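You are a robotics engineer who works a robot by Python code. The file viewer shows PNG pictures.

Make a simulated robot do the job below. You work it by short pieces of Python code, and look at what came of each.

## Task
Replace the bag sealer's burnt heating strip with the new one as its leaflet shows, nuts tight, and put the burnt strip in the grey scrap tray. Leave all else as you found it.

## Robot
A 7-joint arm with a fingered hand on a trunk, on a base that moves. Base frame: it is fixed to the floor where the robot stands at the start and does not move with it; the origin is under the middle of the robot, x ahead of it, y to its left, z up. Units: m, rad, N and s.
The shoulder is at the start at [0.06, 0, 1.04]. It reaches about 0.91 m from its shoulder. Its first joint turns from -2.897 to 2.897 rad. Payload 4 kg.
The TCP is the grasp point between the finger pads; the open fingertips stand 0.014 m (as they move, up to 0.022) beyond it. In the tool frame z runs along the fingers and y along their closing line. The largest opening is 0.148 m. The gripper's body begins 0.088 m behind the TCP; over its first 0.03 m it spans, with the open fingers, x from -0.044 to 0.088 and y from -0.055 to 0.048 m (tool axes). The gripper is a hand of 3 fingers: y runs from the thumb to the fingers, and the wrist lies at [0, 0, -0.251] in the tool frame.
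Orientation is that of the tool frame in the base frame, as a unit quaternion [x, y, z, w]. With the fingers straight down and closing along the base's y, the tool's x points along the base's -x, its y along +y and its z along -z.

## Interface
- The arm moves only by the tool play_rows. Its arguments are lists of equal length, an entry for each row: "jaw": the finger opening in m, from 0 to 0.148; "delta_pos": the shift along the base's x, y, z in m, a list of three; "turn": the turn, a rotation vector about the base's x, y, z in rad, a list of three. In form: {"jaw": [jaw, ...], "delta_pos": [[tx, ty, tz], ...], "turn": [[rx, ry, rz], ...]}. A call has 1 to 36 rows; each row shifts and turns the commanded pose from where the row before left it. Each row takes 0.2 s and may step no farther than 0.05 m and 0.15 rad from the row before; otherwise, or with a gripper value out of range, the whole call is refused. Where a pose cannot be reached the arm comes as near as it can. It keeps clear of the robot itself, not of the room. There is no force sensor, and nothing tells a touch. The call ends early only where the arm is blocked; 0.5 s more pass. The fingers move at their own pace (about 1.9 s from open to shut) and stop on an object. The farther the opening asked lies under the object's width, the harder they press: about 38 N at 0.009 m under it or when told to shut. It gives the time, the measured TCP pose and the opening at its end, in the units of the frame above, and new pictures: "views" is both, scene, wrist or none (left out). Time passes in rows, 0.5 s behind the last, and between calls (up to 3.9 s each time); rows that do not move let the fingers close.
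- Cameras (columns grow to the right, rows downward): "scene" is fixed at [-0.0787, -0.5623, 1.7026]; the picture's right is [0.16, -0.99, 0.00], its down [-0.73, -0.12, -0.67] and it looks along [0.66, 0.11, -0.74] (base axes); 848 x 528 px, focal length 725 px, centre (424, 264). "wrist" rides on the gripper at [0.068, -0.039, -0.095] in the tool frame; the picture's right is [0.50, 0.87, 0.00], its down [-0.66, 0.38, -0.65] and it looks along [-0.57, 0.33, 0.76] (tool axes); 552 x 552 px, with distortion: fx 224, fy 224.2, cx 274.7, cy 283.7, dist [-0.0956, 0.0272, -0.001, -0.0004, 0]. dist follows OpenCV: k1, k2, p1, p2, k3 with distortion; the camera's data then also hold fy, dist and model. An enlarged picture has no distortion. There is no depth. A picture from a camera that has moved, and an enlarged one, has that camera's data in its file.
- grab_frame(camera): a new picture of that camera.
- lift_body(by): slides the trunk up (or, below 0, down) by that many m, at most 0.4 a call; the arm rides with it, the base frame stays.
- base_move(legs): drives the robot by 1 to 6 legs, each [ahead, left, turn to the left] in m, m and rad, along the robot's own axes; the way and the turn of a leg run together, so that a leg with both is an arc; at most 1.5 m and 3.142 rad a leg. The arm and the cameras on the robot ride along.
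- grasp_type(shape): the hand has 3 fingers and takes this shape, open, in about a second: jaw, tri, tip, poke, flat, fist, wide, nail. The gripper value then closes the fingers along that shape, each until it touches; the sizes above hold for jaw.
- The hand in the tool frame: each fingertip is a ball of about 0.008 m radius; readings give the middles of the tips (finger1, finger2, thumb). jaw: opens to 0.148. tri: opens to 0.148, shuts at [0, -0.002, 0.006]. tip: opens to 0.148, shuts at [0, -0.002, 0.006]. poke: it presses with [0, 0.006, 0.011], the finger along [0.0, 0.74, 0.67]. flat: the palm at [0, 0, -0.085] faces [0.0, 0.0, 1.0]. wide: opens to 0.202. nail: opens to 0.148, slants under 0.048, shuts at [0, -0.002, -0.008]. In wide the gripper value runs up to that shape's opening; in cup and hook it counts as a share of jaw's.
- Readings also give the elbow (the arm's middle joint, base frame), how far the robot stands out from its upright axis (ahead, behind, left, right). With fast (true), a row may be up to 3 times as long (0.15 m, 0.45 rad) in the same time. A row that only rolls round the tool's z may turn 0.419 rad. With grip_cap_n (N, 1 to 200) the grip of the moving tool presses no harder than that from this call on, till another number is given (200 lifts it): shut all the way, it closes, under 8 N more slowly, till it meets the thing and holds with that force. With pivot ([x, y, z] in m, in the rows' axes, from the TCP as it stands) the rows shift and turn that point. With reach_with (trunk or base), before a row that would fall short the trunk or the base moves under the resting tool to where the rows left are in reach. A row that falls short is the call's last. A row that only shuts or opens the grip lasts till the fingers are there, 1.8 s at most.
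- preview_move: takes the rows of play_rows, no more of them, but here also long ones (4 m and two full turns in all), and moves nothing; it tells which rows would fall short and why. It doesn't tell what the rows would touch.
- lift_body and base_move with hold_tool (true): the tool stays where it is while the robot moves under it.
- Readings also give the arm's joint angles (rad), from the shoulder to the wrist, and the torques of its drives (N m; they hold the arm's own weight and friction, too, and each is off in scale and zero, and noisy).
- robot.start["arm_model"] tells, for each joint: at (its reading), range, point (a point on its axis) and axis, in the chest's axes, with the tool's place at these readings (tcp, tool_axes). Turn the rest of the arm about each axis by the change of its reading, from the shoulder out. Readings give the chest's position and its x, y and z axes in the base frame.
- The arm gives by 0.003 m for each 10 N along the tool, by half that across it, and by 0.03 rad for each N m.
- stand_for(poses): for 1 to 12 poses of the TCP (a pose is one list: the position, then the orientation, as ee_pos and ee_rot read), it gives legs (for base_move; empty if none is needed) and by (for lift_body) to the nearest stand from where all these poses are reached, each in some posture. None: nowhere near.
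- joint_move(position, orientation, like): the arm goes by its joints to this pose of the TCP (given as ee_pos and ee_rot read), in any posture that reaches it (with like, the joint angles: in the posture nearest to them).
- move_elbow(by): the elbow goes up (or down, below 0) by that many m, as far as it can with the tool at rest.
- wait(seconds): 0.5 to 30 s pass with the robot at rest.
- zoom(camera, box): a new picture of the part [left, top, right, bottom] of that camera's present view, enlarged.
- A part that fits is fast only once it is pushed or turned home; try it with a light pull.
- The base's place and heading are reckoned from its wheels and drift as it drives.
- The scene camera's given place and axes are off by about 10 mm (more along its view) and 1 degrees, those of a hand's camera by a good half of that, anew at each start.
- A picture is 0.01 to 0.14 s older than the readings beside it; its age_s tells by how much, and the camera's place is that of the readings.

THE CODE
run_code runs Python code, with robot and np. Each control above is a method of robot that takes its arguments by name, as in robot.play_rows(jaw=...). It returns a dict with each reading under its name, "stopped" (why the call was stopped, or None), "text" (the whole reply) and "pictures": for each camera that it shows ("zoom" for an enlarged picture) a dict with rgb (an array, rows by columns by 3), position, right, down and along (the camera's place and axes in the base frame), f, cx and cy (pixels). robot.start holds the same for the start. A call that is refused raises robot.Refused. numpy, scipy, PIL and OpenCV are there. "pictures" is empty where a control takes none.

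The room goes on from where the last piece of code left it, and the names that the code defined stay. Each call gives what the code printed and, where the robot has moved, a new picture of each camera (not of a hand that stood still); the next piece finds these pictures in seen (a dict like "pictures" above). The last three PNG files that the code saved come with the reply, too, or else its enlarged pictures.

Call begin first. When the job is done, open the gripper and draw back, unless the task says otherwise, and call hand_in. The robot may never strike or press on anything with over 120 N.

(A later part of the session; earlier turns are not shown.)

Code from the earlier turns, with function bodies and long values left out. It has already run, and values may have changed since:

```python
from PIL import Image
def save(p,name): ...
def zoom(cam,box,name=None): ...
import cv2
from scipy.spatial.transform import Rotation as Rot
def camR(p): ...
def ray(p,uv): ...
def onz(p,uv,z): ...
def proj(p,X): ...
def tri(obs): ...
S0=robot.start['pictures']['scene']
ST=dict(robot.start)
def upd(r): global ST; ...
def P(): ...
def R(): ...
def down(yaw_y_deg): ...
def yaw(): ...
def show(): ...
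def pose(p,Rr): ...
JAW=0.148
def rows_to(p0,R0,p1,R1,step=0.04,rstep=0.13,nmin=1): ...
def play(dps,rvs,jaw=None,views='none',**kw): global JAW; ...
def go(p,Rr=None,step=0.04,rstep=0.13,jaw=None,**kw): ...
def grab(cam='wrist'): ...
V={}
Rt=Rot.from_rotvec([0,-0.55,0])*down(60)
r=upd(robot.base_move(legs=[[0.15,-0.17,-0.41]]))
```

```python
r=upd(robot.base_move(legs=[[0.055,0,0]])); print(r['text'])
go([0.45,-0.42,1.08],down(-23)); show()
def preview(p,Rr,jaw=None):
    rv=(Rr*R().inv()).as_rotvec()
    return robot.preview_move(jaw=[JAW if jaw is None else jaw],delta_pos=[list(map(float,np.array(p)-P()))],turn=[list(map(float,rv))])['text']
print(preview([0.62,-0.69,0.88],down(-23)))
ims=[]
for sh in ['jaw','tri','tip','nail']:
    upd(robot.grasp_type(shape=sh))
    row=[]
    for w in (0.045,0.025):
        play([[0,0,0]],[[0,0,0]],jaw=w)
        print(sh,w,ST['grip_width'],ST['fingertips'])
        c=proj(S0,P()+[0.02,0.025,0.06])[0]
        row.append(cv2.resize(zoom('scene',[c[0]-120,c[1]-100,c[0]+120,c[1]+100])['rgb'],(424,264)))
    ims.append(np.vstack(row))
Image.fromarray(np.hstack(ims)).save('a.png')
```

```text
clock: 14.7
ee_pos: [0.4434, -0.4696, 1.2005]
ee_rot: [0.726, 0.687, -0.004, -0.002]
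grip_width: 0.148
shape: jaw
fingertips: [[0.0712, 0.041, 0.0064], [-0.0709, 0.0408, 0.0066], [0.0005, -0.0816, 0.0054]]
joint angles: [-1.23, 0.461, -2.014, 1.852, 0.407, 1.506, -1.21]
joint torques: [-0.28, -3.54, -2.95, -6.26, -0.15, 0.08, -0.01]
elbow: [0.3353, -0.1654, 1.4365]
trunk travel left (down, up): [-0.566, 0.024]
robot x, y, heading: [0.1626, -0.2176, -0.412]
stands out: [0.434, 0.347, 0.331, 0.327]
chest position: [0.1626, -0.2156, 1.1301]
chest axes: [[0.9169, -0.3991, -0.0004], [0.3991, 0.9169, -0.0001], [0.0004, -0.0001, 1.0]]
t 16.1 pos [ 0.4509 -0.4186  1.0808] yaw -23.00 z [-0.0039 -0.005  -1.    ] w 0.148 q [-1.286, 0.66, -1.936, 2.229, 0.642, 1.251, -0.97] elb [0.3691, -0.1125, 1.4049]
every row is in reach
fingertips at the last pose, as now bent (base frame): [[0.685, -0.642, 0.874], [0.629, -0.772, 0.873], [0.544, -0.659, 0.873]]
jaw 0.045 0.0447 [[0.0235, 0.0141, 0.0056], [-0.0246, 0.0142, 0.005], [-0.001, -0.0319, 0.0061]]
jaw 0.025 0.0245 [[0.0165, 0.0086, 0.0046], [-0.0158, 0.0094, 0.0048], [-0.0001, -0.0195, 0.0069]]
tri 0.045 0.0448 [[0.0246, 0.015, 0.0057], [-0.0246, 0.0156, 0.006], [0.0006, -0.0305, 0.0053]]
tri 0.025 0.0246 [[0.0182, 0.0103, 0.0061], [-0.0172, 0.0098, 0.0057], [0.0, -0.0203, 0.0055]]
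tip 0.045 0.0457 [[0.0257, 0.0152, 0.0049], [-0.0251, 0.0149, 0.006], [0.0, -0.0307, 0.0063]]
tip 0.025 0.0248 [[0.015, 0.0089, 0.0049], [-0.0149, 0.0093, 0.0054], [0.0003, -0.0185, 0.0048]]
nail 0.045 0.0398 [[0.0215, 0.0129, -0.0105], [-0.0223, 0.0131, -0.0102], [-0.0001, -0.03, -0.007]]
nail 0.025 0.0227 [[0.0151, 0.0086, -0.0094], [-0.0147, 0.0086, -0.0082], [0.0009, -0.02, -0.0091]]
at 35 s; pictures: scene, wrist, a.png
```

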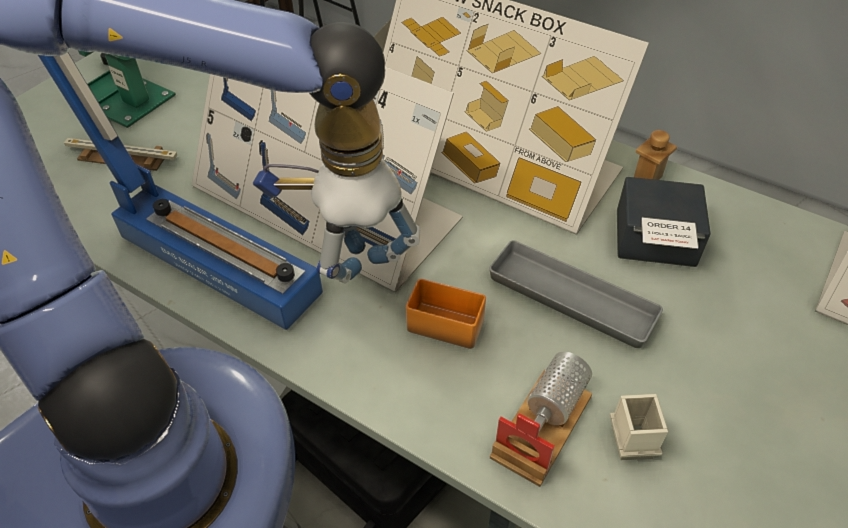

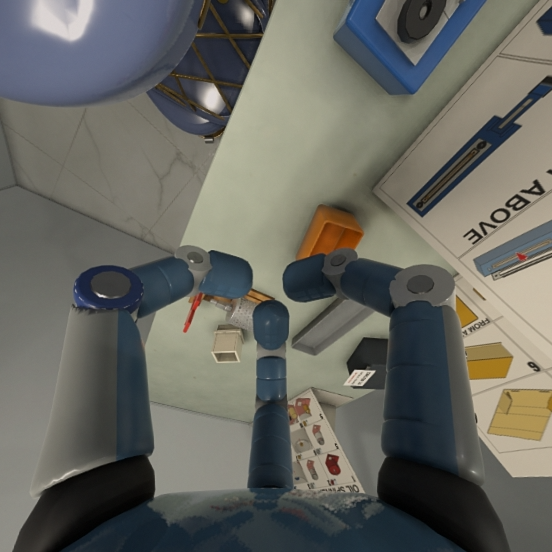

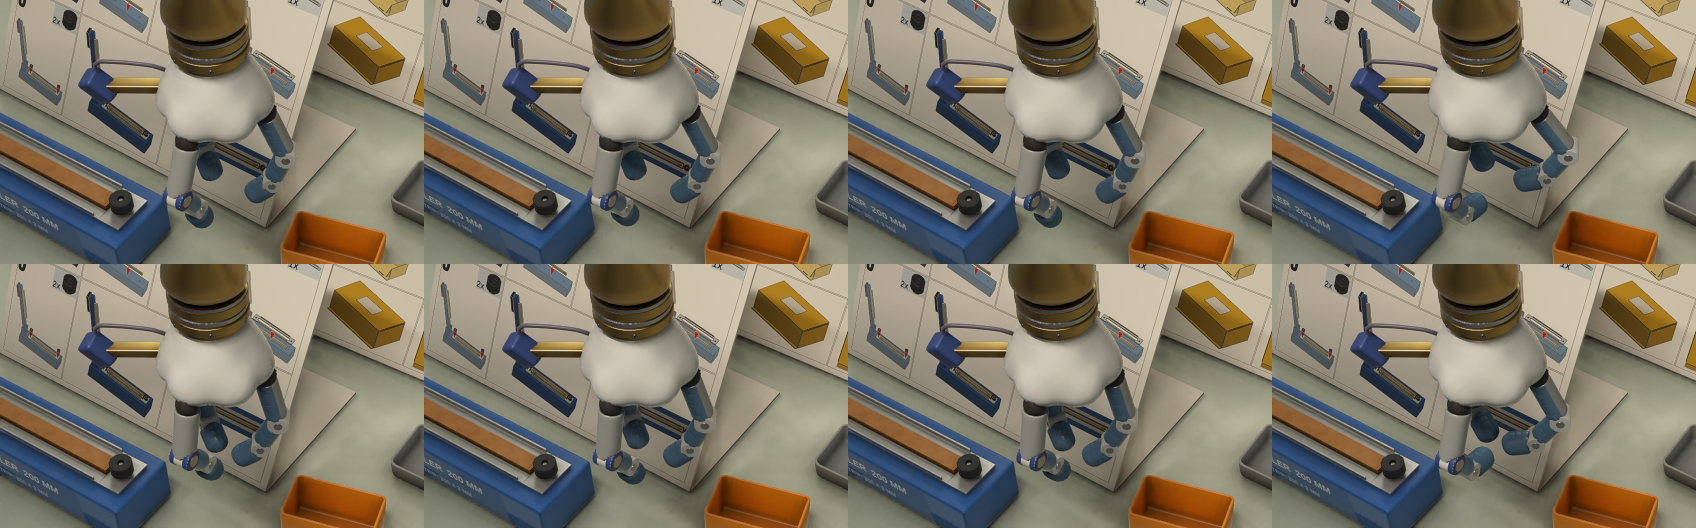

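```python
upd(robot.grasp_type(shape='tri')); JAW=0.148
def gray(p): return cv2.cvtColor(np.asarray(p['rgb']).astype('uint8'),cv2.COLOR_RGB2GRAY).astype('float32')
ref=None
def rep(tag):
    global ref
    z=zoom('wrist',[340,10,440,110]); g=gray(z)
    if ref is None: ref=g
    w=np.eye(2,3,dtype='float32'); cc,w=cv2.findTransformECC(ref,g,w,cv2.MOTION_TRANSLATION)
    print(tag,P(),ST['ee_rot'],'cam',z['position'],z['along'],'shift px',w[:,2],'mm',w[:,2]/z['f']*250)
rep('0')
for i in range(3):
    play([[0,0,0]],[[0,0,0]]); rep('zero')
for d in ([0.02,0,0],[0,0.02,0],[0,0,0.02],[-0.02,0,0],[0,-0.02,0]):
    play([d],[[0,0,0]]); play([-np.array(d)],[[0,0,0]]); rep(str(d))
play([[0,0,0.001]],[[0,0,0]]); rep('up1')
play([[0,0,-0.001]],[[0,0,0]]); rep('dn1')
play([[0.001,0,0]],[[0,0,0]]); rep('x1')
play([[-0.001,0,0]],[[0,0,0]]); rep('-x1')
save(grab(),'a.png')
```

```text
0 [ 0.4509 -0.4185  1.0811] [0.834, 0.552, -0.003, 0.001] cam [ 0.4413 -0.341   1.175 ] [ 0.0762 -0.6517 -0.7546] shift px [ 0. -0.] mm [ 0. -0.]
zero [ 0.4509 -0.4185  1.0811] [0.834, 0.552, -0.003, 0.001] cam [ 0.4413 -0.341   1.175 ] [ 0.0762 -0.6517 -0.7546] shift px [-0.0347 -0.1584] mm [-0.008  -0.0364]
zero [ 0.4509 -0.4185  1.0811] [0.834, 0.552, -0.003, 0.001] cam [ 0.4413 -0.341   1.175 ] [ 0.0762 -0.6517 -0.7546] shift px [-0.0493 -0.2726] mm [-0.0113 -0.0626]
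zero [ 0.4509 -0.4185  1.0811] [0.834, 0.552, -0.003, 0.001] cam [ 0.4413 -0.341   1.175 ] [ 0.0762 -0.6517 -0.7546] shift px [ 0.0179 -0.1645] mm [ 0.0041 -0.0378]
[0.02, 0, 0] [ 0.452  -0.4183  1.0797] [0.834, 0.552, 0.001, 0.003] cam [ 0.4422 -0.3416  1.173 ] [ 0.0841 -0.6495 -0.7557] shift px [-13.7871   0.7076] mm [-3.1654  0.1624]
[0, 0.02, 0] [ 0.4495 -0.418   1.081 ] [0.834, 0.552, 0.001, 0.002] cam [ 0.4389 -0.3415  1.1748] [ 0.0819 -0.6503 -0.7553] shift px [-1.116   9.7884] mm [-0.2562  2.2473]
[0, 0, 0.02] [ 0.4474 -0.4173  1.0788] [0.834, 0.552, 0.001, 0.002] cam [ 0.4374 -0.3417  1.1756] [ 0.0823 -0.6498 -0.7555] shift px [16.7076 15.5214] mm [3.8359 3.5636]
[-0.02, 0, 0] [ 0.4474 -0.4183  1.0815] [0.834, 0.552, -0.001, 0.002] cam [ 0.4406 -0.3402  1.1746] [ 0.0803 -0.6512 -0.7546] shift px [0.4232 8.7195] mm [0.0972 2.0019]
[0, -0.02, 0] [ 0.4492 -0.4204  1.0807] [0.833, 0.553, 0.001, 0.003] cam [ 0.4399 -0.3421  1.1752] [ 0.0828 -0.6529 -0.7529] shift px [  8.3089 -10.6142] mm [ 1.9076 -2.4369]
up1 [ 0.4506 -0.4198  1.0826] [0.833, 0.553, 0.001, 0.002] cam [ 0.44   -0.342   1.1781] [ 0.0821 -0.65   -0.7554] shift px [-5.1389 -1.3495] mm [-1.1798 -0.3098]
dn1 [ 0.4494 -0.4189  1.0811] [0.833, 0.553, 0.001, 0.002] cam [ 0.4408 -0.3412  1.1744] [ 0.0803 -0.6498 -0.7559] shift px [-1.2183 -0.603 ] mm [-0.2797 -0.1385]
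x1 [ 0.4502 -0.4193  1.0806] [0.833, 0.553, 0.001, 0.002] cam [ 0.4411 -0.3429  1.1748] [ 0.0808 -0.6506 -0.755 ] shift px [-4.2402 -4.994 ] mm [-0.9735 -1.1466]
-x1 [ 0.4499 -0.4188  1.0796] [0.833, 0.553, 0.001, 0.002] cam [ 0.4401 -0.342   1.1735] [ 0.0827 -0.6504 -0.7551] shift px [ 3.9987 -3.3643] mm [ 0.9181 -0.7724]
at 45 s; pictures: scene, wrist, a.png
```

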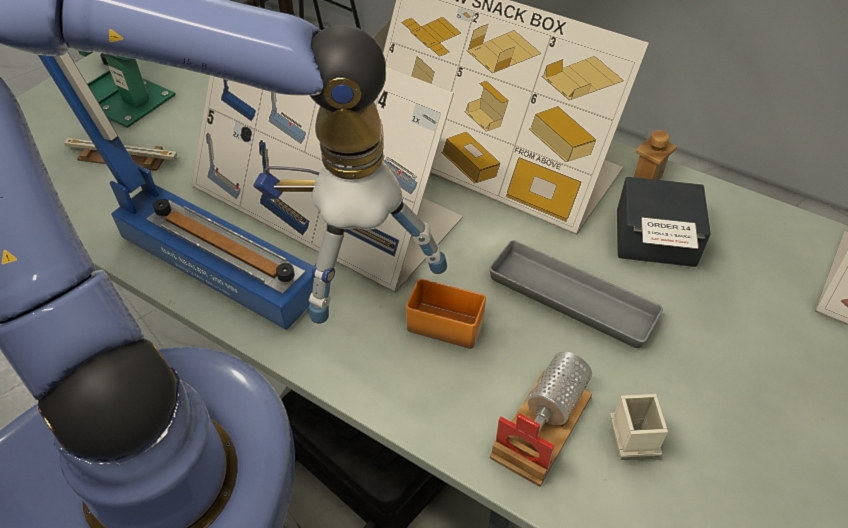

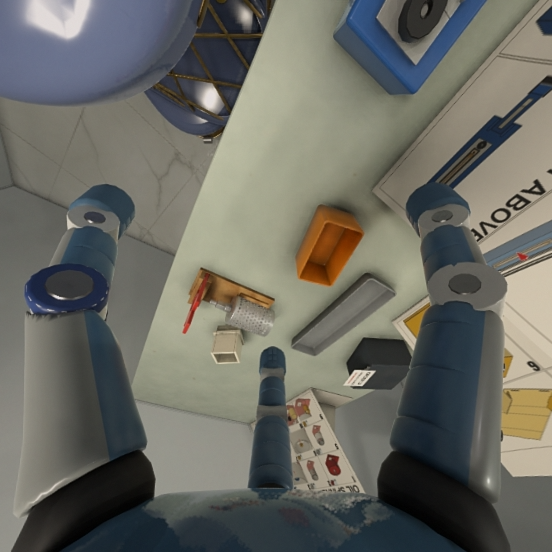

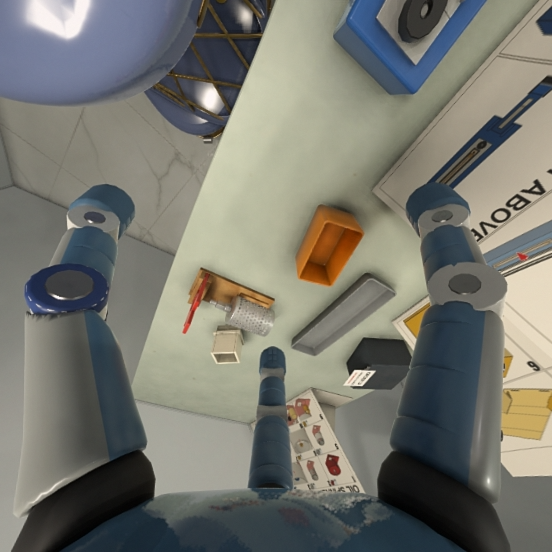

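```python
import time
CP=np.array([0.4497,-0.4186,1.0808]); CR=Rot.from_quat([0.8337,0.5524,0.0005,0.0022])
def play(dps,rvs,jaw=None,views='none',**kw):
    global JAW,CP,CR
    if jaw is None: jaw=JAW
    js=list(jaw) if np.ndim(jaw) else [jaw]*len(dps)
    r=None
    for i in range(0,len(dps),36):
        last=i+36>=len(dps)
        r=upd(robot.play_rows(jaw=[float(j) for j in js[i:i+36]],delta_pos=[[float(a) for a in d] for d in dps[i:i+36]],turn=[[float(a) for a in d] for d in rvs[i:i+36]],views=views if last else 'none',**kw))
        for d,t in zip(dps[i:i+36],rvs[i:i+36]):
            CP=CP+np.array(d,float); CR=Rot.from_rotvec(np.array(t,float))*CR
        JAW=js[min(i+35,len(js)-1)]
        if r.get('stopped'):
            print(r['text']); CP=P(); CR=R(); raise RuntimeError('stopped')
    return r
def go(p=None,Rr=None,step=0.04,rstep=0.13,jaw=None,soft=True,**kw):
    if Rr is None: Rr=CR
    if p is None: p=CP
    d,t=rows_to(CP,CR,p,Rr,step,rstep)
    if soft and (np.linalg.norm(d[-1])>0.006 or np.linalg.norm(t[-1])>0.04):
        dl,tl=np.array(d.pop()),np.array(t.pop())
        for f in (.6,.28,.12): d.append(dl*f); t.append(tl*f)
    return play(d,t,jaw,**kw)
def cyaw():
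    y=CR.as_matrix()[:,1]; return np.degrees(np.arctan2(y[1],y[0]))
def roll(deg,dz=0,rstep=0.3,jaw=None,**kw):
    n=int(np.ceil(abs(np.radians(deg))/rstep)); ax=-CR.as_matrix()[:,2]
    return play([[0,0,dz/n]]*n,[ax*np.radians(deg)/n]*n,jaw,**kw)
def setjaw(w,**kw): return play([[0,0,0]],[[0,0,0]],jaw=w,**kw)
def show():
    print('t %.1f'%ST['clock'],'pos',P(),'err mm',(P()-CP)*1e3,'rerr',(R()*CR.inv()).as_rotvec(),'yaw %.1f'%yaw(),'w',ST['grip_width'],'q',ST['joint angles'])
FM=672.;CM=1000.
def mosaic(n=3):
    big=np.zeros((2000,2000,3),'uint8'); e=np.linspace(0,552,n+1)
    for i in range(n):
        for j in range(n):
            z=zoom('wrist',[max(0,e[i]-4),max(0,e[j]-4),min(552,e[i+1]+4),min(552,e[j+1]+4)])
            s=FM/z['f']; M=np.array([[s,0,CM-s*z['cx']],[0,s,CM-s*z['cy']]])
            im=cv2.warpAffine(np.asarray(z['rgb']).astype('uint8'),M,(2000,2000),flags=cv2.INTER_CUBIC)
            m=np.zeros(z['rgb'].shape[:2],'uint8'); m[2:-2,2:-2]=1
            m=cv2.warpAffine(m,M,(2000,2000),flags=cv2.INTER_NEAREST)>0
            big[m]=im[m]
    p={k:z[k] for k in('position','right','down','along')}; p.update(rgb=big,f=FM,cx=CM,cy=CM,ee=P(),eR=R(),CP=CP.copy(),CR=CR,tips=ST['fingertips'])
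    return p
go([0.55,-0.255,1.08],down(-23)); go([0.55,-0.255,1.0]); show()
t0=time.time(); M=[mosaic()]; print(time.time()-t0); save(M[0],'a.png')
```

```text
t 48.0 pos [ 0.5504 -0.2551  0.9983] err mm [ 0.4 -0.1 -1.7] rerr [0.0044 0.0005 0.0028] yaw -22.8 w 0.1468 q [-1.569, 0.96, -1.662, 2.238, 1.026, 1.274, -0.621]
5.928312063217163
at 48 s; pictures: scene, wrist, a.png
```

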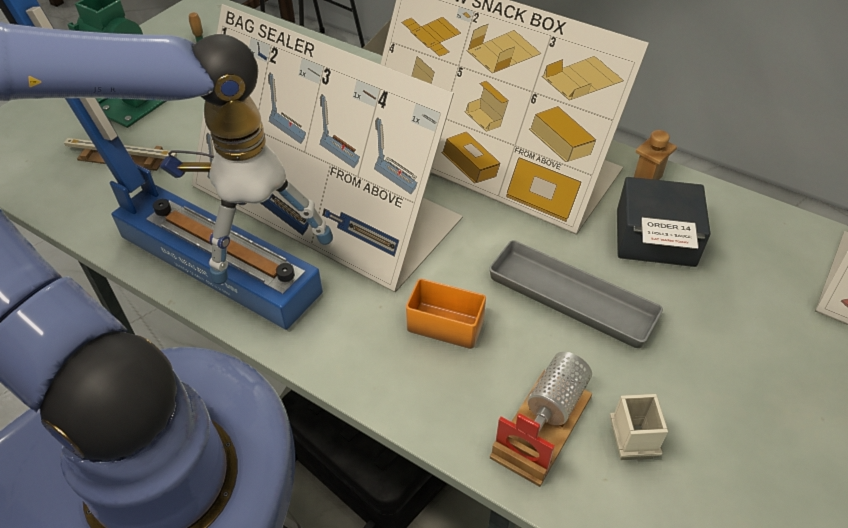

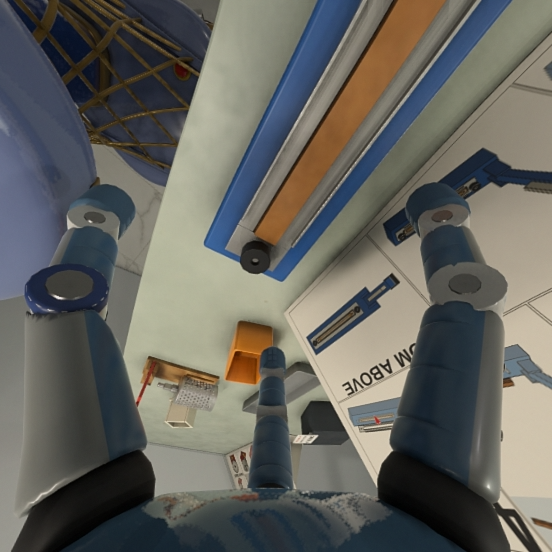

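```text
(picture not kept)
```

```python
U=np.array([0.400,0.9165,0]);N=np.array([0.9165,-0.400,0])
def gor(p,yw,tilt=None,**kw):
    d=yw-CY[0]
    if abs(d)>1e-6: roll(d)
    CY[0]=yw
    Rr=down(yw)
    if tilt is not None: Rr=Rot.from_rotvec(tilt)*Rr
    return go(p,Rr,**kw)
CY=[-23]
for p,yw,tl in [([0.57,-0.20,1.03],22,None),([0.555,-0.20,1.01],67,None),([0.56,-0.23,1.0],100,None),([0.58,-0.17,1.06],37,None),([0.57,-0.22,1.02],-68,None),([0.58,-0.20,1.0],-113,None),([0.57,-0.21,1.02],-158,None),([0.555,-0.24,1.0],-203,None),([0.59,-0.16,1.0],-203,None)]:
    gor(p,yw,tl); show(); M.append(mosaic())
Image.fromarray(np.vstack([np.hstack([cv2.resize(m['rgb'],(600,600),interpolation=cv2.INTER_AREA) for m in M[1+3*i:4+3*i]]) for i in range(3)])).save('a.png')
```

```text
t 50.1 pos [ 0.5713 -0.2013  1.0304] err mm [ 1.3 -1.3  0.4] rerr [-0.0005  0.0028 -0.0014] yaw 21.9 w 0.1468 q [-1.705, 0.822, -1.627, 2.117, 0.878, 1.248, -1.108]
t 52.2 pos [ 0.5549 -0.202   1.0107] err mm [-0.1 -2.   0.7] rerr [-0.0012  0.0043 -0.0012] yaw 66.9 w 0.1468 q [-1.73, 0.639, -1.51, 2.196, 0.754, 1.051, -1.782]
t 54.1 pos [ 0.5595 -0.2302  0.9984] err mm [-0.5 -0.2 -1.6] rerr [-0.0003  0.004  -0.0043] yaw 99.8 w 0.1468 q [-1.571, 0.503, -1.351, 2.204, 0.628, 0.925, -2.314]
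t 56.8 pos [ 0.5792 -0.1699  1.0586] err mm [-0.8  0.1 -1.4] rerr [-0.0036  0.0018 -0.0023] yaw 36.9 w 0.1468 q [-1.784, 0.78, -1.649, 2.028, 0.812, 1.304, -1.223]
t 59.8 pos [ 0.5701 -0.2224  1.018 ] err mm [ 0.1 -2.4 -2. ] rerr [ 0.0043 -0.0012 -0.0017] yaw -68.1 w 0.1468 q [-1.597, 1.157, -1.773, 2.147, 1.119, 1.51, 0.201]
t 61.7 pos [ 0.5791 -0.2006  0.9994] err mm [-0.9 -0.6 -0.6] rerr [-0.0004 -0.002  -0.0012] yaw -113.1 w 0.1468 q [-1.599, 1.325, -1.794, 2.131, 1.244, 1.621, 0.995]
t 63.6 pos [ 0.5691 -0.2099  1.0189] err mm [-0.9  0.1 -1.1] rerr [-0.0028 -0.0077 -0.0042] yaw -158.2 w 0.1468 q [-1.588, 1.337, -1.869, 2.15, 1.216, 1.677, 1.733]
t 65.8 pos [ 0.5541 -0.2422  0.9994] err mm [-0.9 -2.2 -0.6] rerr [-0.0039 -0.005  -0.0017] yaw 156.9 w 0.1468 q [-1.525, 1.375, -1.855, 2.227, 1.244, 1.665, 2.388]
t 67.2 pos [ 0.59   -0.1611  0.9995] err mm [ 0.  -1.1 -0.5] rerr [-0.005  -0.0033 -0.0017] yaw 156.9 w 0.1468 q [-1.648, 1.424, -1.84, 2.073, 1.309, 1.724, 2.669]
at 67 s; pictures: scene, wrist, a.png
```

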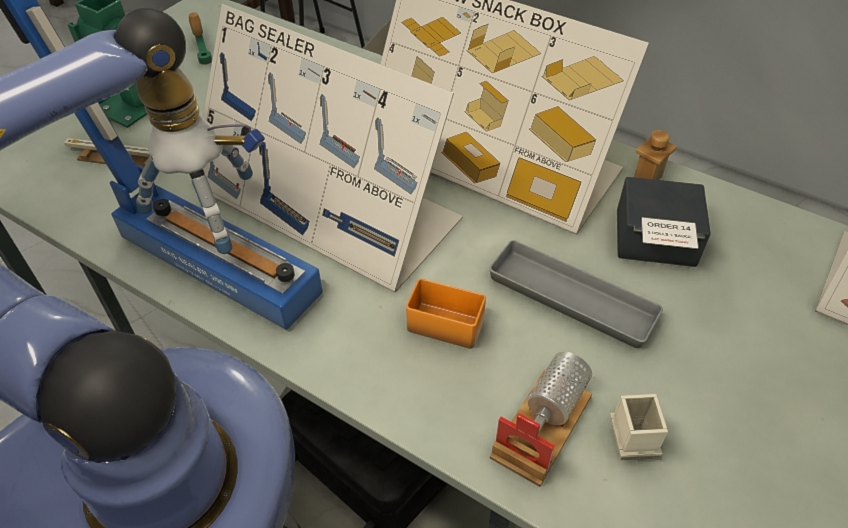

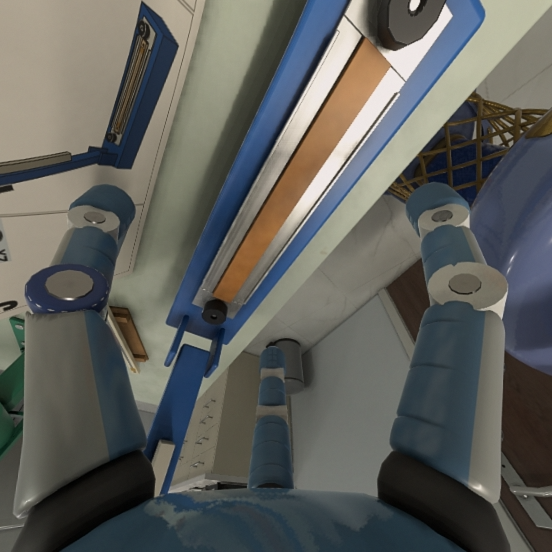

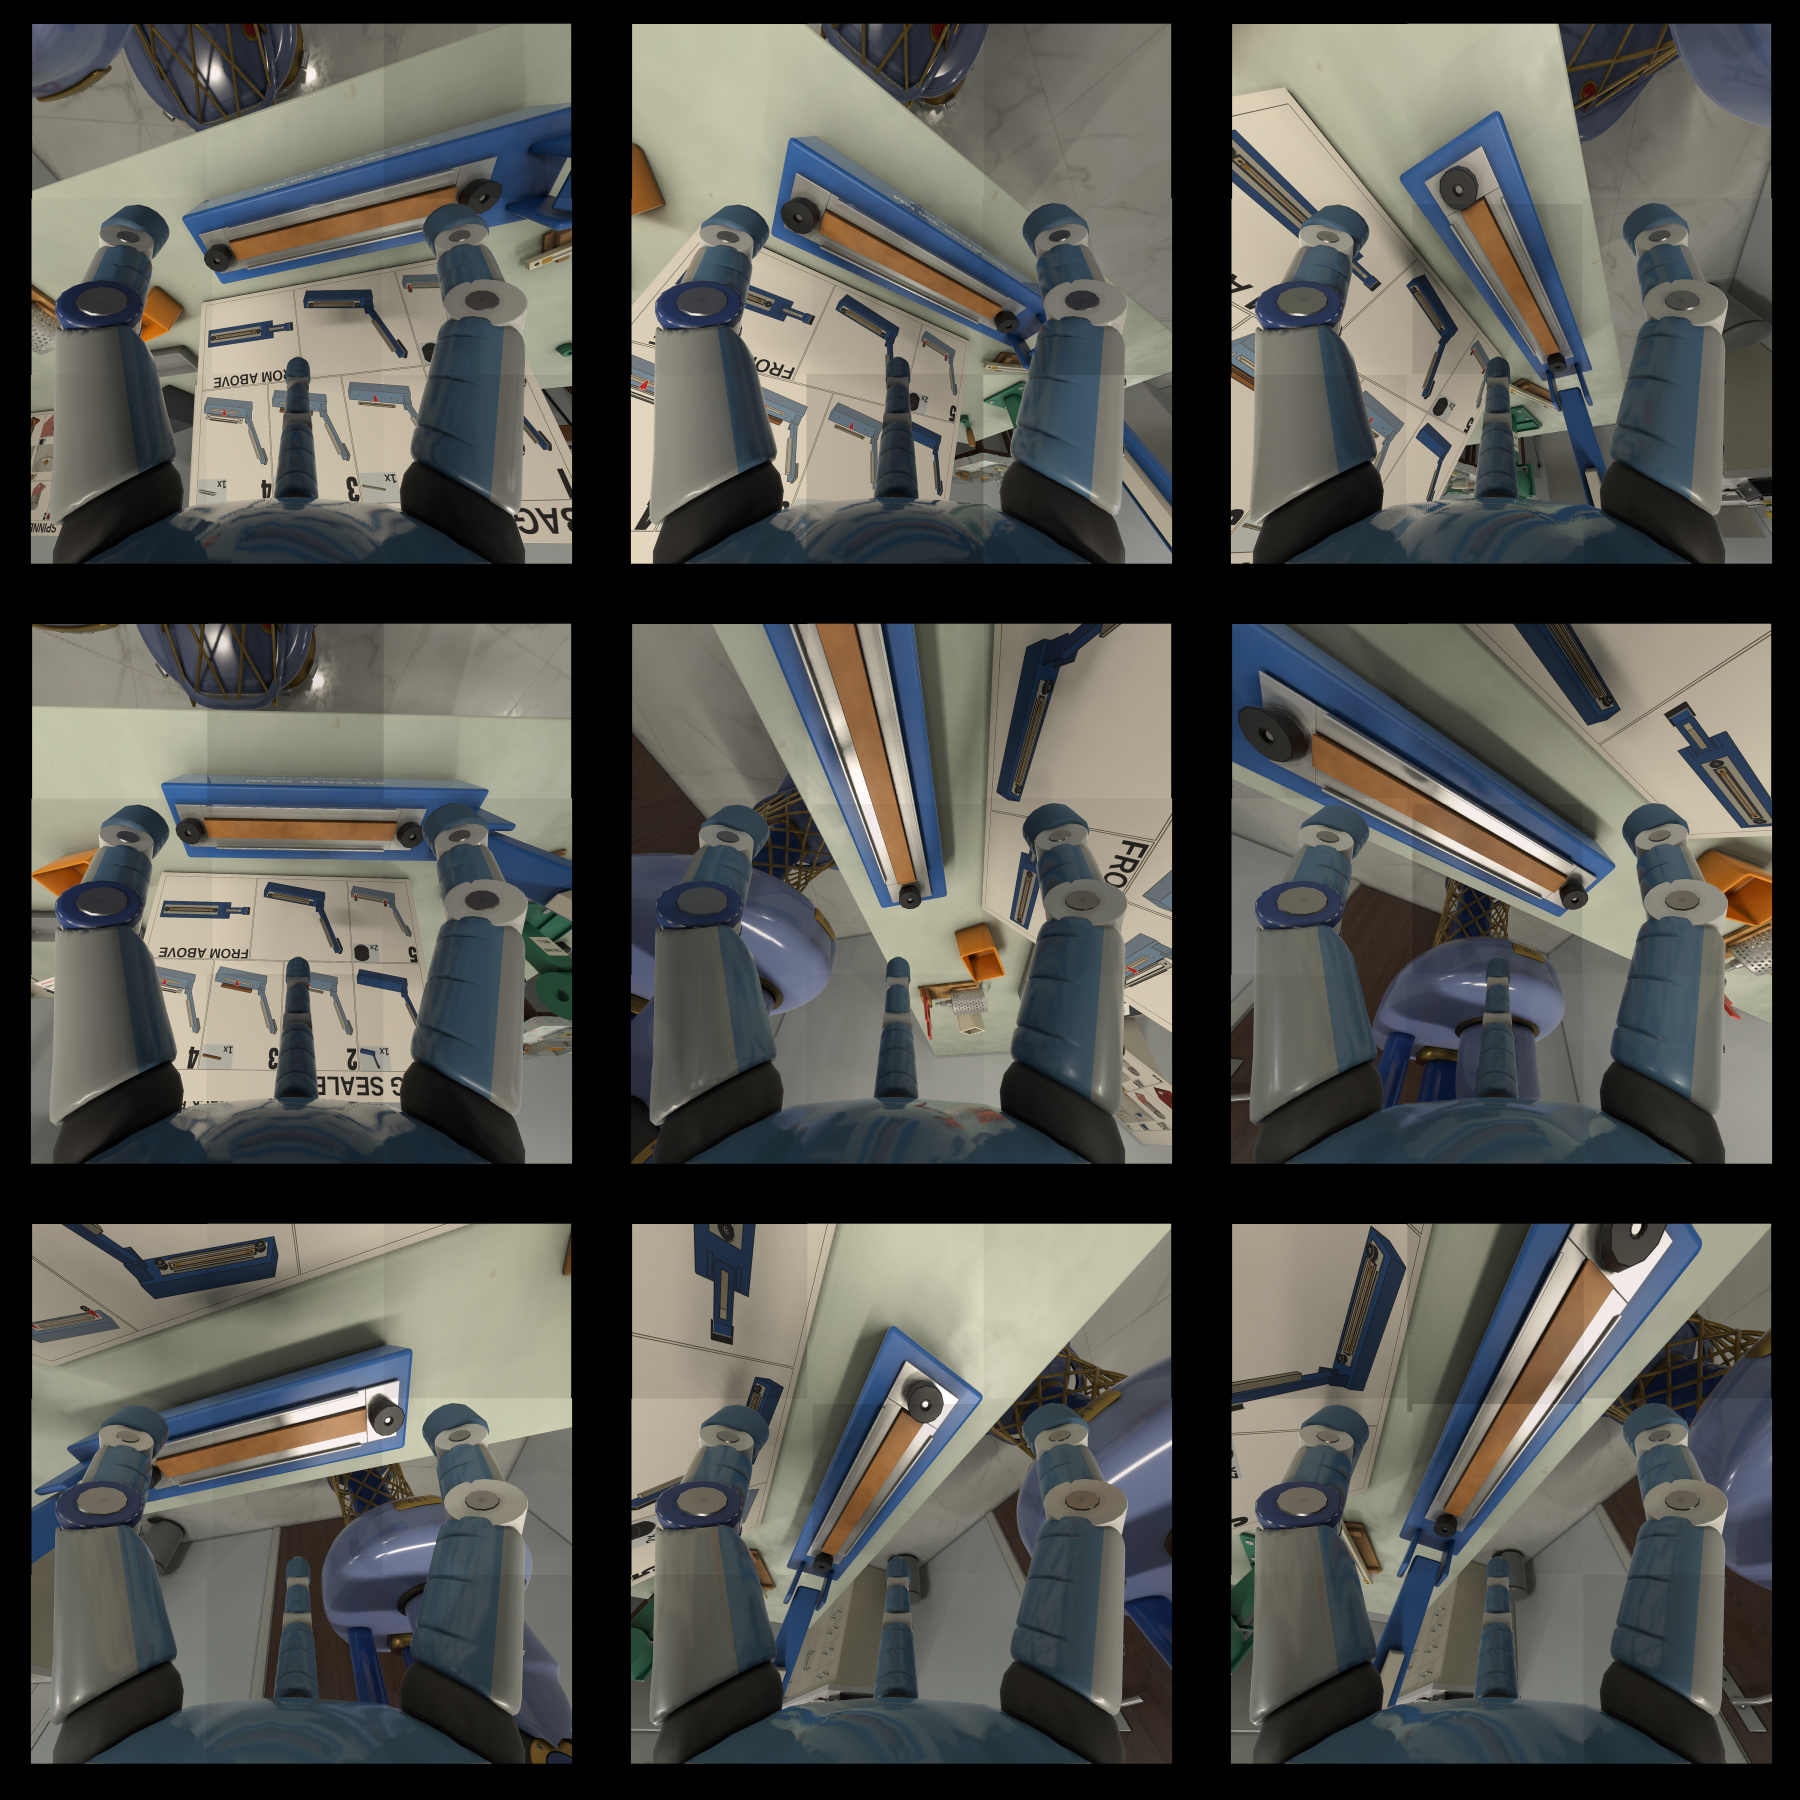

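```python
from scipy.optimize import least_squares
k=2000/600
def kk(u,v): return ((u%600+.5)*k-.5,(v%600+.5)*k-.5)
obs0={'nR':{0:(940,932),1:kk(216,259),2:kk(798,217),3:kk(1458,190),4:kk(188,831),5:kk(909,900),6:kk(1576,899),7:kk(388,1419),8:kk(926,1404),9:kk(1636,1228)},
'nL':{1:kk(484,196),2:kk(1008,326),3:kk(1558,366),4:kk(411,835),6:kk(1268,735),8:kk(822,1565),9:kk(1445,1528)},
'lBR':{0:(1028,1087),1:kk(203,300),4:kk(163,872),3:kk(1285,88)},
'l2x':{4:kk(362,952),2:kk(912,401),3:kk(1440,406)},
'lnut':{0:(1122,1181),1:kk(215,340),4:kk(167,910),5:kk(1017,922)}}
for n,o in obs0.items(): print(n,tri([(M[i],uv) for i,uv in o.items()]))
# nominal hand-eye
def camRo(p):
    u,s,vt=np.linalg.svd(camR(p)); return Rot.from_matrix(u@vt)
HEs=[(m['eR'].inv().apply(np.array(m['position'])-m['ee']),(m['eR'].inv()*camRo(m))) for m in M]
for t,r_ in HEs: print(t,r_.as_rotvec())
HT0=np.array([0.068,-0.039,-0.095]);HR0=Rot.concatenate([h[1] for h in HEs]).mean()
HT0=np.mean([h[0] for h in HEs],0);print(HT0,HR0.as_matrix().T)
```

```text
nR (array([ 0.5399, -0.2805,  0.9454]), [0.0029, 0.0017, 0.0018, 0.002, 0.0004, 0.0024, 0.0016, 0.0023, 0.0013, 0.0039])
nL (array([ 0.638 , -0.0635,  0.9455]), [0.0022, 0.0015, 0.0008, 0.0017, 0.0029, 0.001, 0.0023])
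lBR (array([ 0.5866, -0.4214,  0.8686]), [0.0026, 0.0025, 0.0029, 0.0014])
l2x (array([ 0.784 , -0.1549,  0.9745]), [0.0005, 0.001, 0.0005])
lnut (array([ 0.6191, -0.3971,  0.9392]), [0.0042, 0.0021, 0.0023, 0.0006])
[ 0.0682 -0.0395 -0.0928] [-0.6458 -0.3748  1.0045]
[ 0.068  -0.0386 -0.0934] [-0.648  -0.3743  0.9996]
[ 0.0664 -0.039  -0.0928] [-0.6477 -0.3717  1.0013]
[ 0.068  -0.04   -0.0942] [-0.6441 -0.374   1.0011]
[ 0.0667 -0.038  -0.0949] [-0.6465 -0.3712  1.0009]
[ 0.068  -0.0395 -0.0943] [-0.6438 -0.3727  1.0004]
[ 0.0676 -0.0386 -0.0952] [-0.6464 -0.374   1.0018]
[ 0.0682 -0.0403 -0.0946] [-0.6441 -0.3726  1.    ]
[ 0.0664 -0.0394 -0.0947] [-0.6468 -0.3716  1.0021]
[ 0.0669 -0.0395 -0.0935] [-0.6439 -0.3747  1.002 ]
[ 0.0675 -0.0392 -0.094 ] [[ 0.4994  0.8663  0.0001]
 [-0.6551  0.3777 -0.6543]
 [-0.5669  0.3268  0.7562]]
at 67 s; pictures: none, as the robot has not moved
```

```python
HT0=np.array([0.0677,-0.0391,-0.0945])
def setpose(m,t,Rr):
    Rm=Rr.as_matrix(); m['position']=np.array(t); m['right'],m['down'],m['along']=Rm[:,0],Rm[:,1],Rm[:,2]
def keepraw(m):
    if 'raw' not in m: m['raw']=(np.array(m['position']),camRo(m))
for m in M: keepraw(m)
HT,HR=HT0.copy(),HR0
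def pj(t,Rr,X,m):
    c=Rr.inv().apply(np.atleast_2d(X)-t); return c[:,:2]/c[:,2:]*m['f']+[m['cx'],m['cy']]
def BA(views,obs,pts,sig):
    global HT,HR
    names=list(obs); nv=len(views)
    byv=[[(j,obs[n][i],sig(n)) for j,n in enumerate(names) if i in obs[n]] for i in range(nv)]
    byv=[(np.array([a[0] for a in b]),np.array([a[1] for a in b]),np.array([a[2] for a in b])) for b in byv]
    x0=np.concatenate([np.zeros(6+6*nv)]+[pts[n] for n in names])
    def unpack(x):
        ht=HT0+x[:3];hr=HR0*Rot.from_rotvec(x[3:6]); T=[]
        for i,m in enumerate(views):
            d=x[6+6*i:12+6*i]; T.append((m['ee']+d[:3],Rot.from_rotvec(d[3:])*m['eR']))
        return ht,hr,T,x[6+6*nv:].reshape(-1,3)
    def f(x,rep=False):
        ht,hr,T,X=unpack(x); r=[x[:3]/.01,x[3:6]/.02]; px=[]
        for i,m in enumerate(views):
            t,Rr=T[i]; d=x[6+6*i:12+6*i]
            r+=[d[:3]/.0006,d[3:]/.002,(t+Rr.apply(HT0)-m['raw'][0])/.0006,((Rr*HR0)*m['raw'][1].inv()).as_rotvec()/.002]
            j,uv,s=byv[i]; e=pj(t+Rr.apply(ht),Rr*hr,X[j],m)-uv; px.append(e)
            e=e/s[:,None]; nn=np.linalg.norm(e,axis=1,keepdims=True); e=e/np.sqrt(np.sqrt(1+(nn/2)**2)); r.append(e.ravel())
        return px if rep else np.concatenate(r)
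    from scipy.sparse import lil_matrix
    nr=len(f(x0)); Sp=lil_matrix((nr,len(x0)),dtype=int); Sp[:6,:6]=1; o=6
    for i in range(nv):
        Sp[o:o+12,6+6*i:12+6*i]=1;o+=12
        for j in byv[i][0]:
            Sp[o:o+2,:6]=1;Sp[o:o+2,6+6*i:12+6*i]=1;Sp[o:o+2,6+6*nv+3*j:9+6*nv+3*j]=1;o+=2
    from scipy.optimize._numdiff import approx_derivative,group_columns
    Sp=Sp.tocsr(); g=group_columns(Sp); x=x0.copy()
    for it in range(15):
        J=approx_derivative(f,x,method='2-point',abs_step=1e-7,sparsity=(Sp,g)).toarray(); dx=-np.linalg.solve(J.T@J+1e-3*np.eye(len(x)),J.T@f(x)); x+=dx
        if np.abs(dx).max()<2e-6: break
    HT,HR,T,X=unpack(x)
    for m,(t,Rr) in zip(views,T): m['T']=(t,Rr); setpose(m,t+Rr.apply(HT),Rr*HR)
    print('HE',x[:6],'sd',np.sqrt(np.diag(np.linalg.inv(J.T@J+1e-3*np.eye(len(x))))[:6]),'px med',[round(float(np.median(np.linalg.norm(e,axis=1))),2) for e in f(x,True)],[len(b[0]) for b in byv])
    return dict(zip(names,X))
pts={n:tri([(M[i],uv) for i,uv in o.items()])[0] for n,o in obs0.items()}
pts=BA(M,obs0,pts,lambda n:3.); print(pts)
def rect(m,O,a,b,ext,res):
    # image of plane O+s*a+t*b ; columns along a, rows along -b
    s=np.arange(ext[0],ext[1],res);t=np.arange(ext[3],ext[2],-res);Sg,Tg=np.meshgrid(s,t)
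    X=O+Sg[...,None]*a+Tg[...,None]*b
    c=(X-np.array(m['position']))@camR(m); w=np.where(c[...,2]>1e-3,c[...,2],np.nan)
    u=np.nan_to_num(c[...,0]/w*m['f']+m['cx'],nan=-9).astype('float32');v=np.nan_to_num(c[...,1]/w*m['f']+m['cy'],nan=-9).astype('float32')
    return cv2.remap(np.asarray(m['rgb']).astype('uint8'),u,v,cv2.INTER_CUBIC)
LO=pts['lBR'];nn=np.cross(pts['l2x']-LO,pts['lnut']-LO); print(nn/np.linalg.norm(nn))
La=-U; w=(pts['l2x']+pts['lnut'])/2-LO; Lb=w-La*(w@La);Lb/=np.linalg.norm(Lb);print(Lb)
Image.fromarray(np.vstack([np.hstack([rect(M[i],LO,La,Lb,[-.43,.02,-.02,.32],.001) for i in row]) for row in ([0,1,2,3],[4,5,6,7],[8,9,9,9])])).save('a.png')
```

```text
HE [ 0.0028  0.0018  0.0004 -0.     -0.0055  0.0034] sd [0.0011 0.0009 0.01   0.0044 0.0053 0.0061] px med [2.43, 3.97, 1.73, 0.89, 3.07, 1.33, 3.64, 2.81, 1.98, 2.74] [3, 4, 3, 4, 5, 2, 2, 1, 2, 2]
{'nR': array([ 0.5389, -0.2814,  0.9422]), 'nL': array([ 0.6391, -0.06  ,  0.9421]), 'lBR': array([ 0.5867, -0.4259,  0.8624]), 'l2x': array([ 0.7842, -0.1539,  0.9734]), 'lnut': array([ 0.6207, -0.4028,  0.9342])}
[ 0.8296 -0.509  -0.2296]
[ 0.42   -0.1833  0.8888]
at 67 s; pictures: a.png
```

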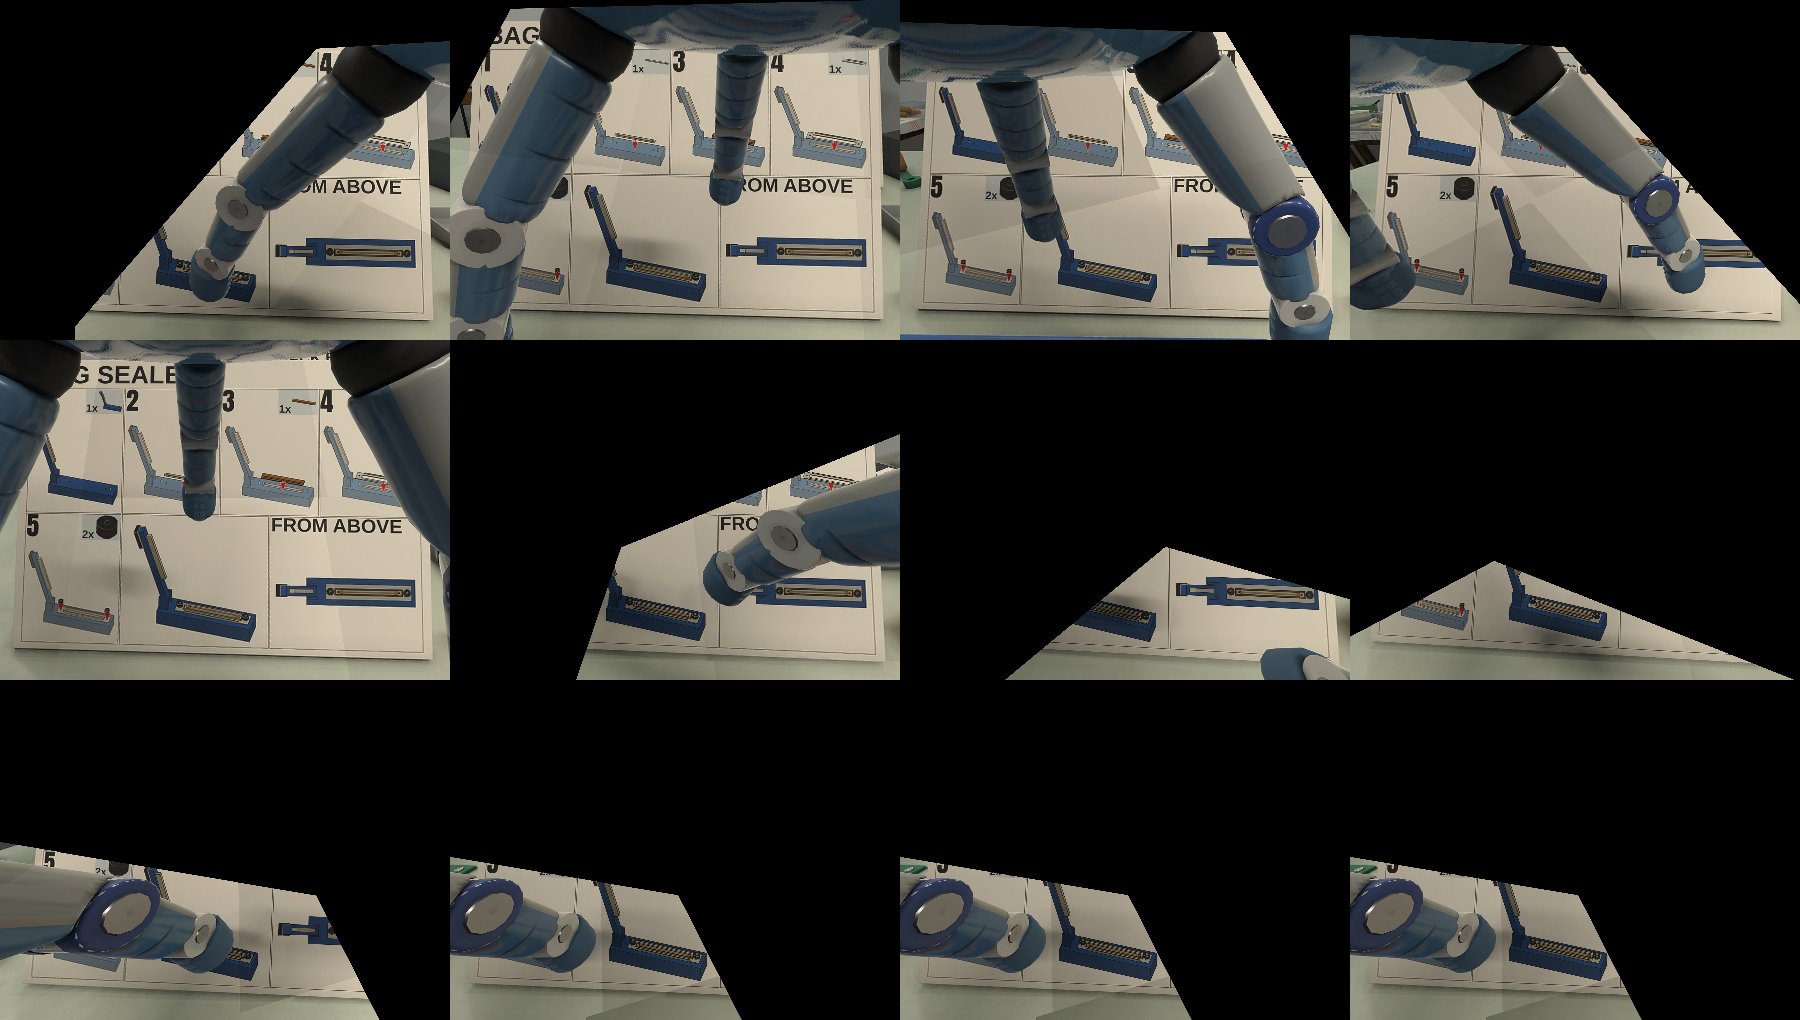

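```python
gor([0.54,-0.24,1.06],-203)
gor([0.54,-0.24,1.06],37); show(); print(ST['elbow'])
r=upd(robot.move_elbow(by=0.15)); show(); print(ST['elbow'])
for p,tl in [([0.55,-0.24,1.05],U*0.45),([0.55,-0.24,1.05],-U*0.45),([0.53,-0.27,1.05],N*0.5),([0.53,-0.27,1.05],-N*0.35)]:
    gor(p,37,tl); show(); M.append(mosaic()); keepraw(M[-1])
gor([0.50,-0.36,1.08],37); show(); print(ST['elbow'])
Image.fromarray(np.hstack([cv2.resize(m['rgb'],(450,450),interpolation=cv2.INTER_AREA) for m in M[10:]])).save('a.png')
```

```text
t 72.3 pos [ 0.5394 -0.2406  1.0585] err mm [-0.6 -0.6 -1.5] rerr [0.0018 0.0036 0.0031] yaw 37.2 w 0.1468 q [-1.885, 0.15, -1.564, 2.18, 0.182, 0.972, -0.84]
[0.2577, -0.1952, 1.4634]
t 72.8 pos [ 0.5394 -0.2407  1.0585] err mm [-0.6 -0.7 -1.5] rerr [-0.      0.0045 -0.0023] yaw 36.9 w 0.1468 q [-1.885, 0.15, -1.564, 2.18, 0.183, 0.974, -0.838]
[0.2577, -0.1952, 1.4634]
t 74.5 pos [ 0.5503 -0.2402  1.049 ] err mm [ 0.3 -0.2 -1. ] rerr [ 0.0016  0.0067 -0.0011] yaw 39.5 w 0.1468 q [-1.086, 0.569, -1.028, 1.833, 0.485, 1.515, -1.19]
t 77.0 pos [ 0.5504 -0.2414  1.0504] err mm [ 0.4 -1.4  0.4] rerr [ 0.0014  0.0081 -0.0018] yaw 39.3 w 0.1468 q [-1.192, -0.215, -0.545, 2.496, -0.723, 0.579, 0.147]
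t 78.9 pos [ 0.5292 -0.2706  1.0499] err mm [-0.8 -0.6 -0.1] rerr [0.0037 0.0032 0.0016] yaw 33.7 w 0.1468 q [-1.667, -0.599, -1.454, 2.32, -0.143, 0.798, -0.761]
t 81.1 pos [ 0.5304 -0.2705  1.0486] err mm [ 0.4 -0.5 -1.4] rerr [ 0.0005  0.0058 -0.0023] yaw 35.4 w 0.1468 q [-2.632, -0.298, -1.944, 2.126, -0.578, 1.223, -0.061]
t 82.5 pos [ 0.4989 -0.3605  1.0801] err mm [-1.1 -0.5  0.1] rerr [-0.0009  0.0027 -0.0041] yaw 36.8 w 0.1468 q [-2.032, 0.147, -2.103, 2.192, 0.147, 1.031, -1.204]
[0.2467, -0.208, 1.4683]
at 82 s; pictures: scene, wrist, a.png
```

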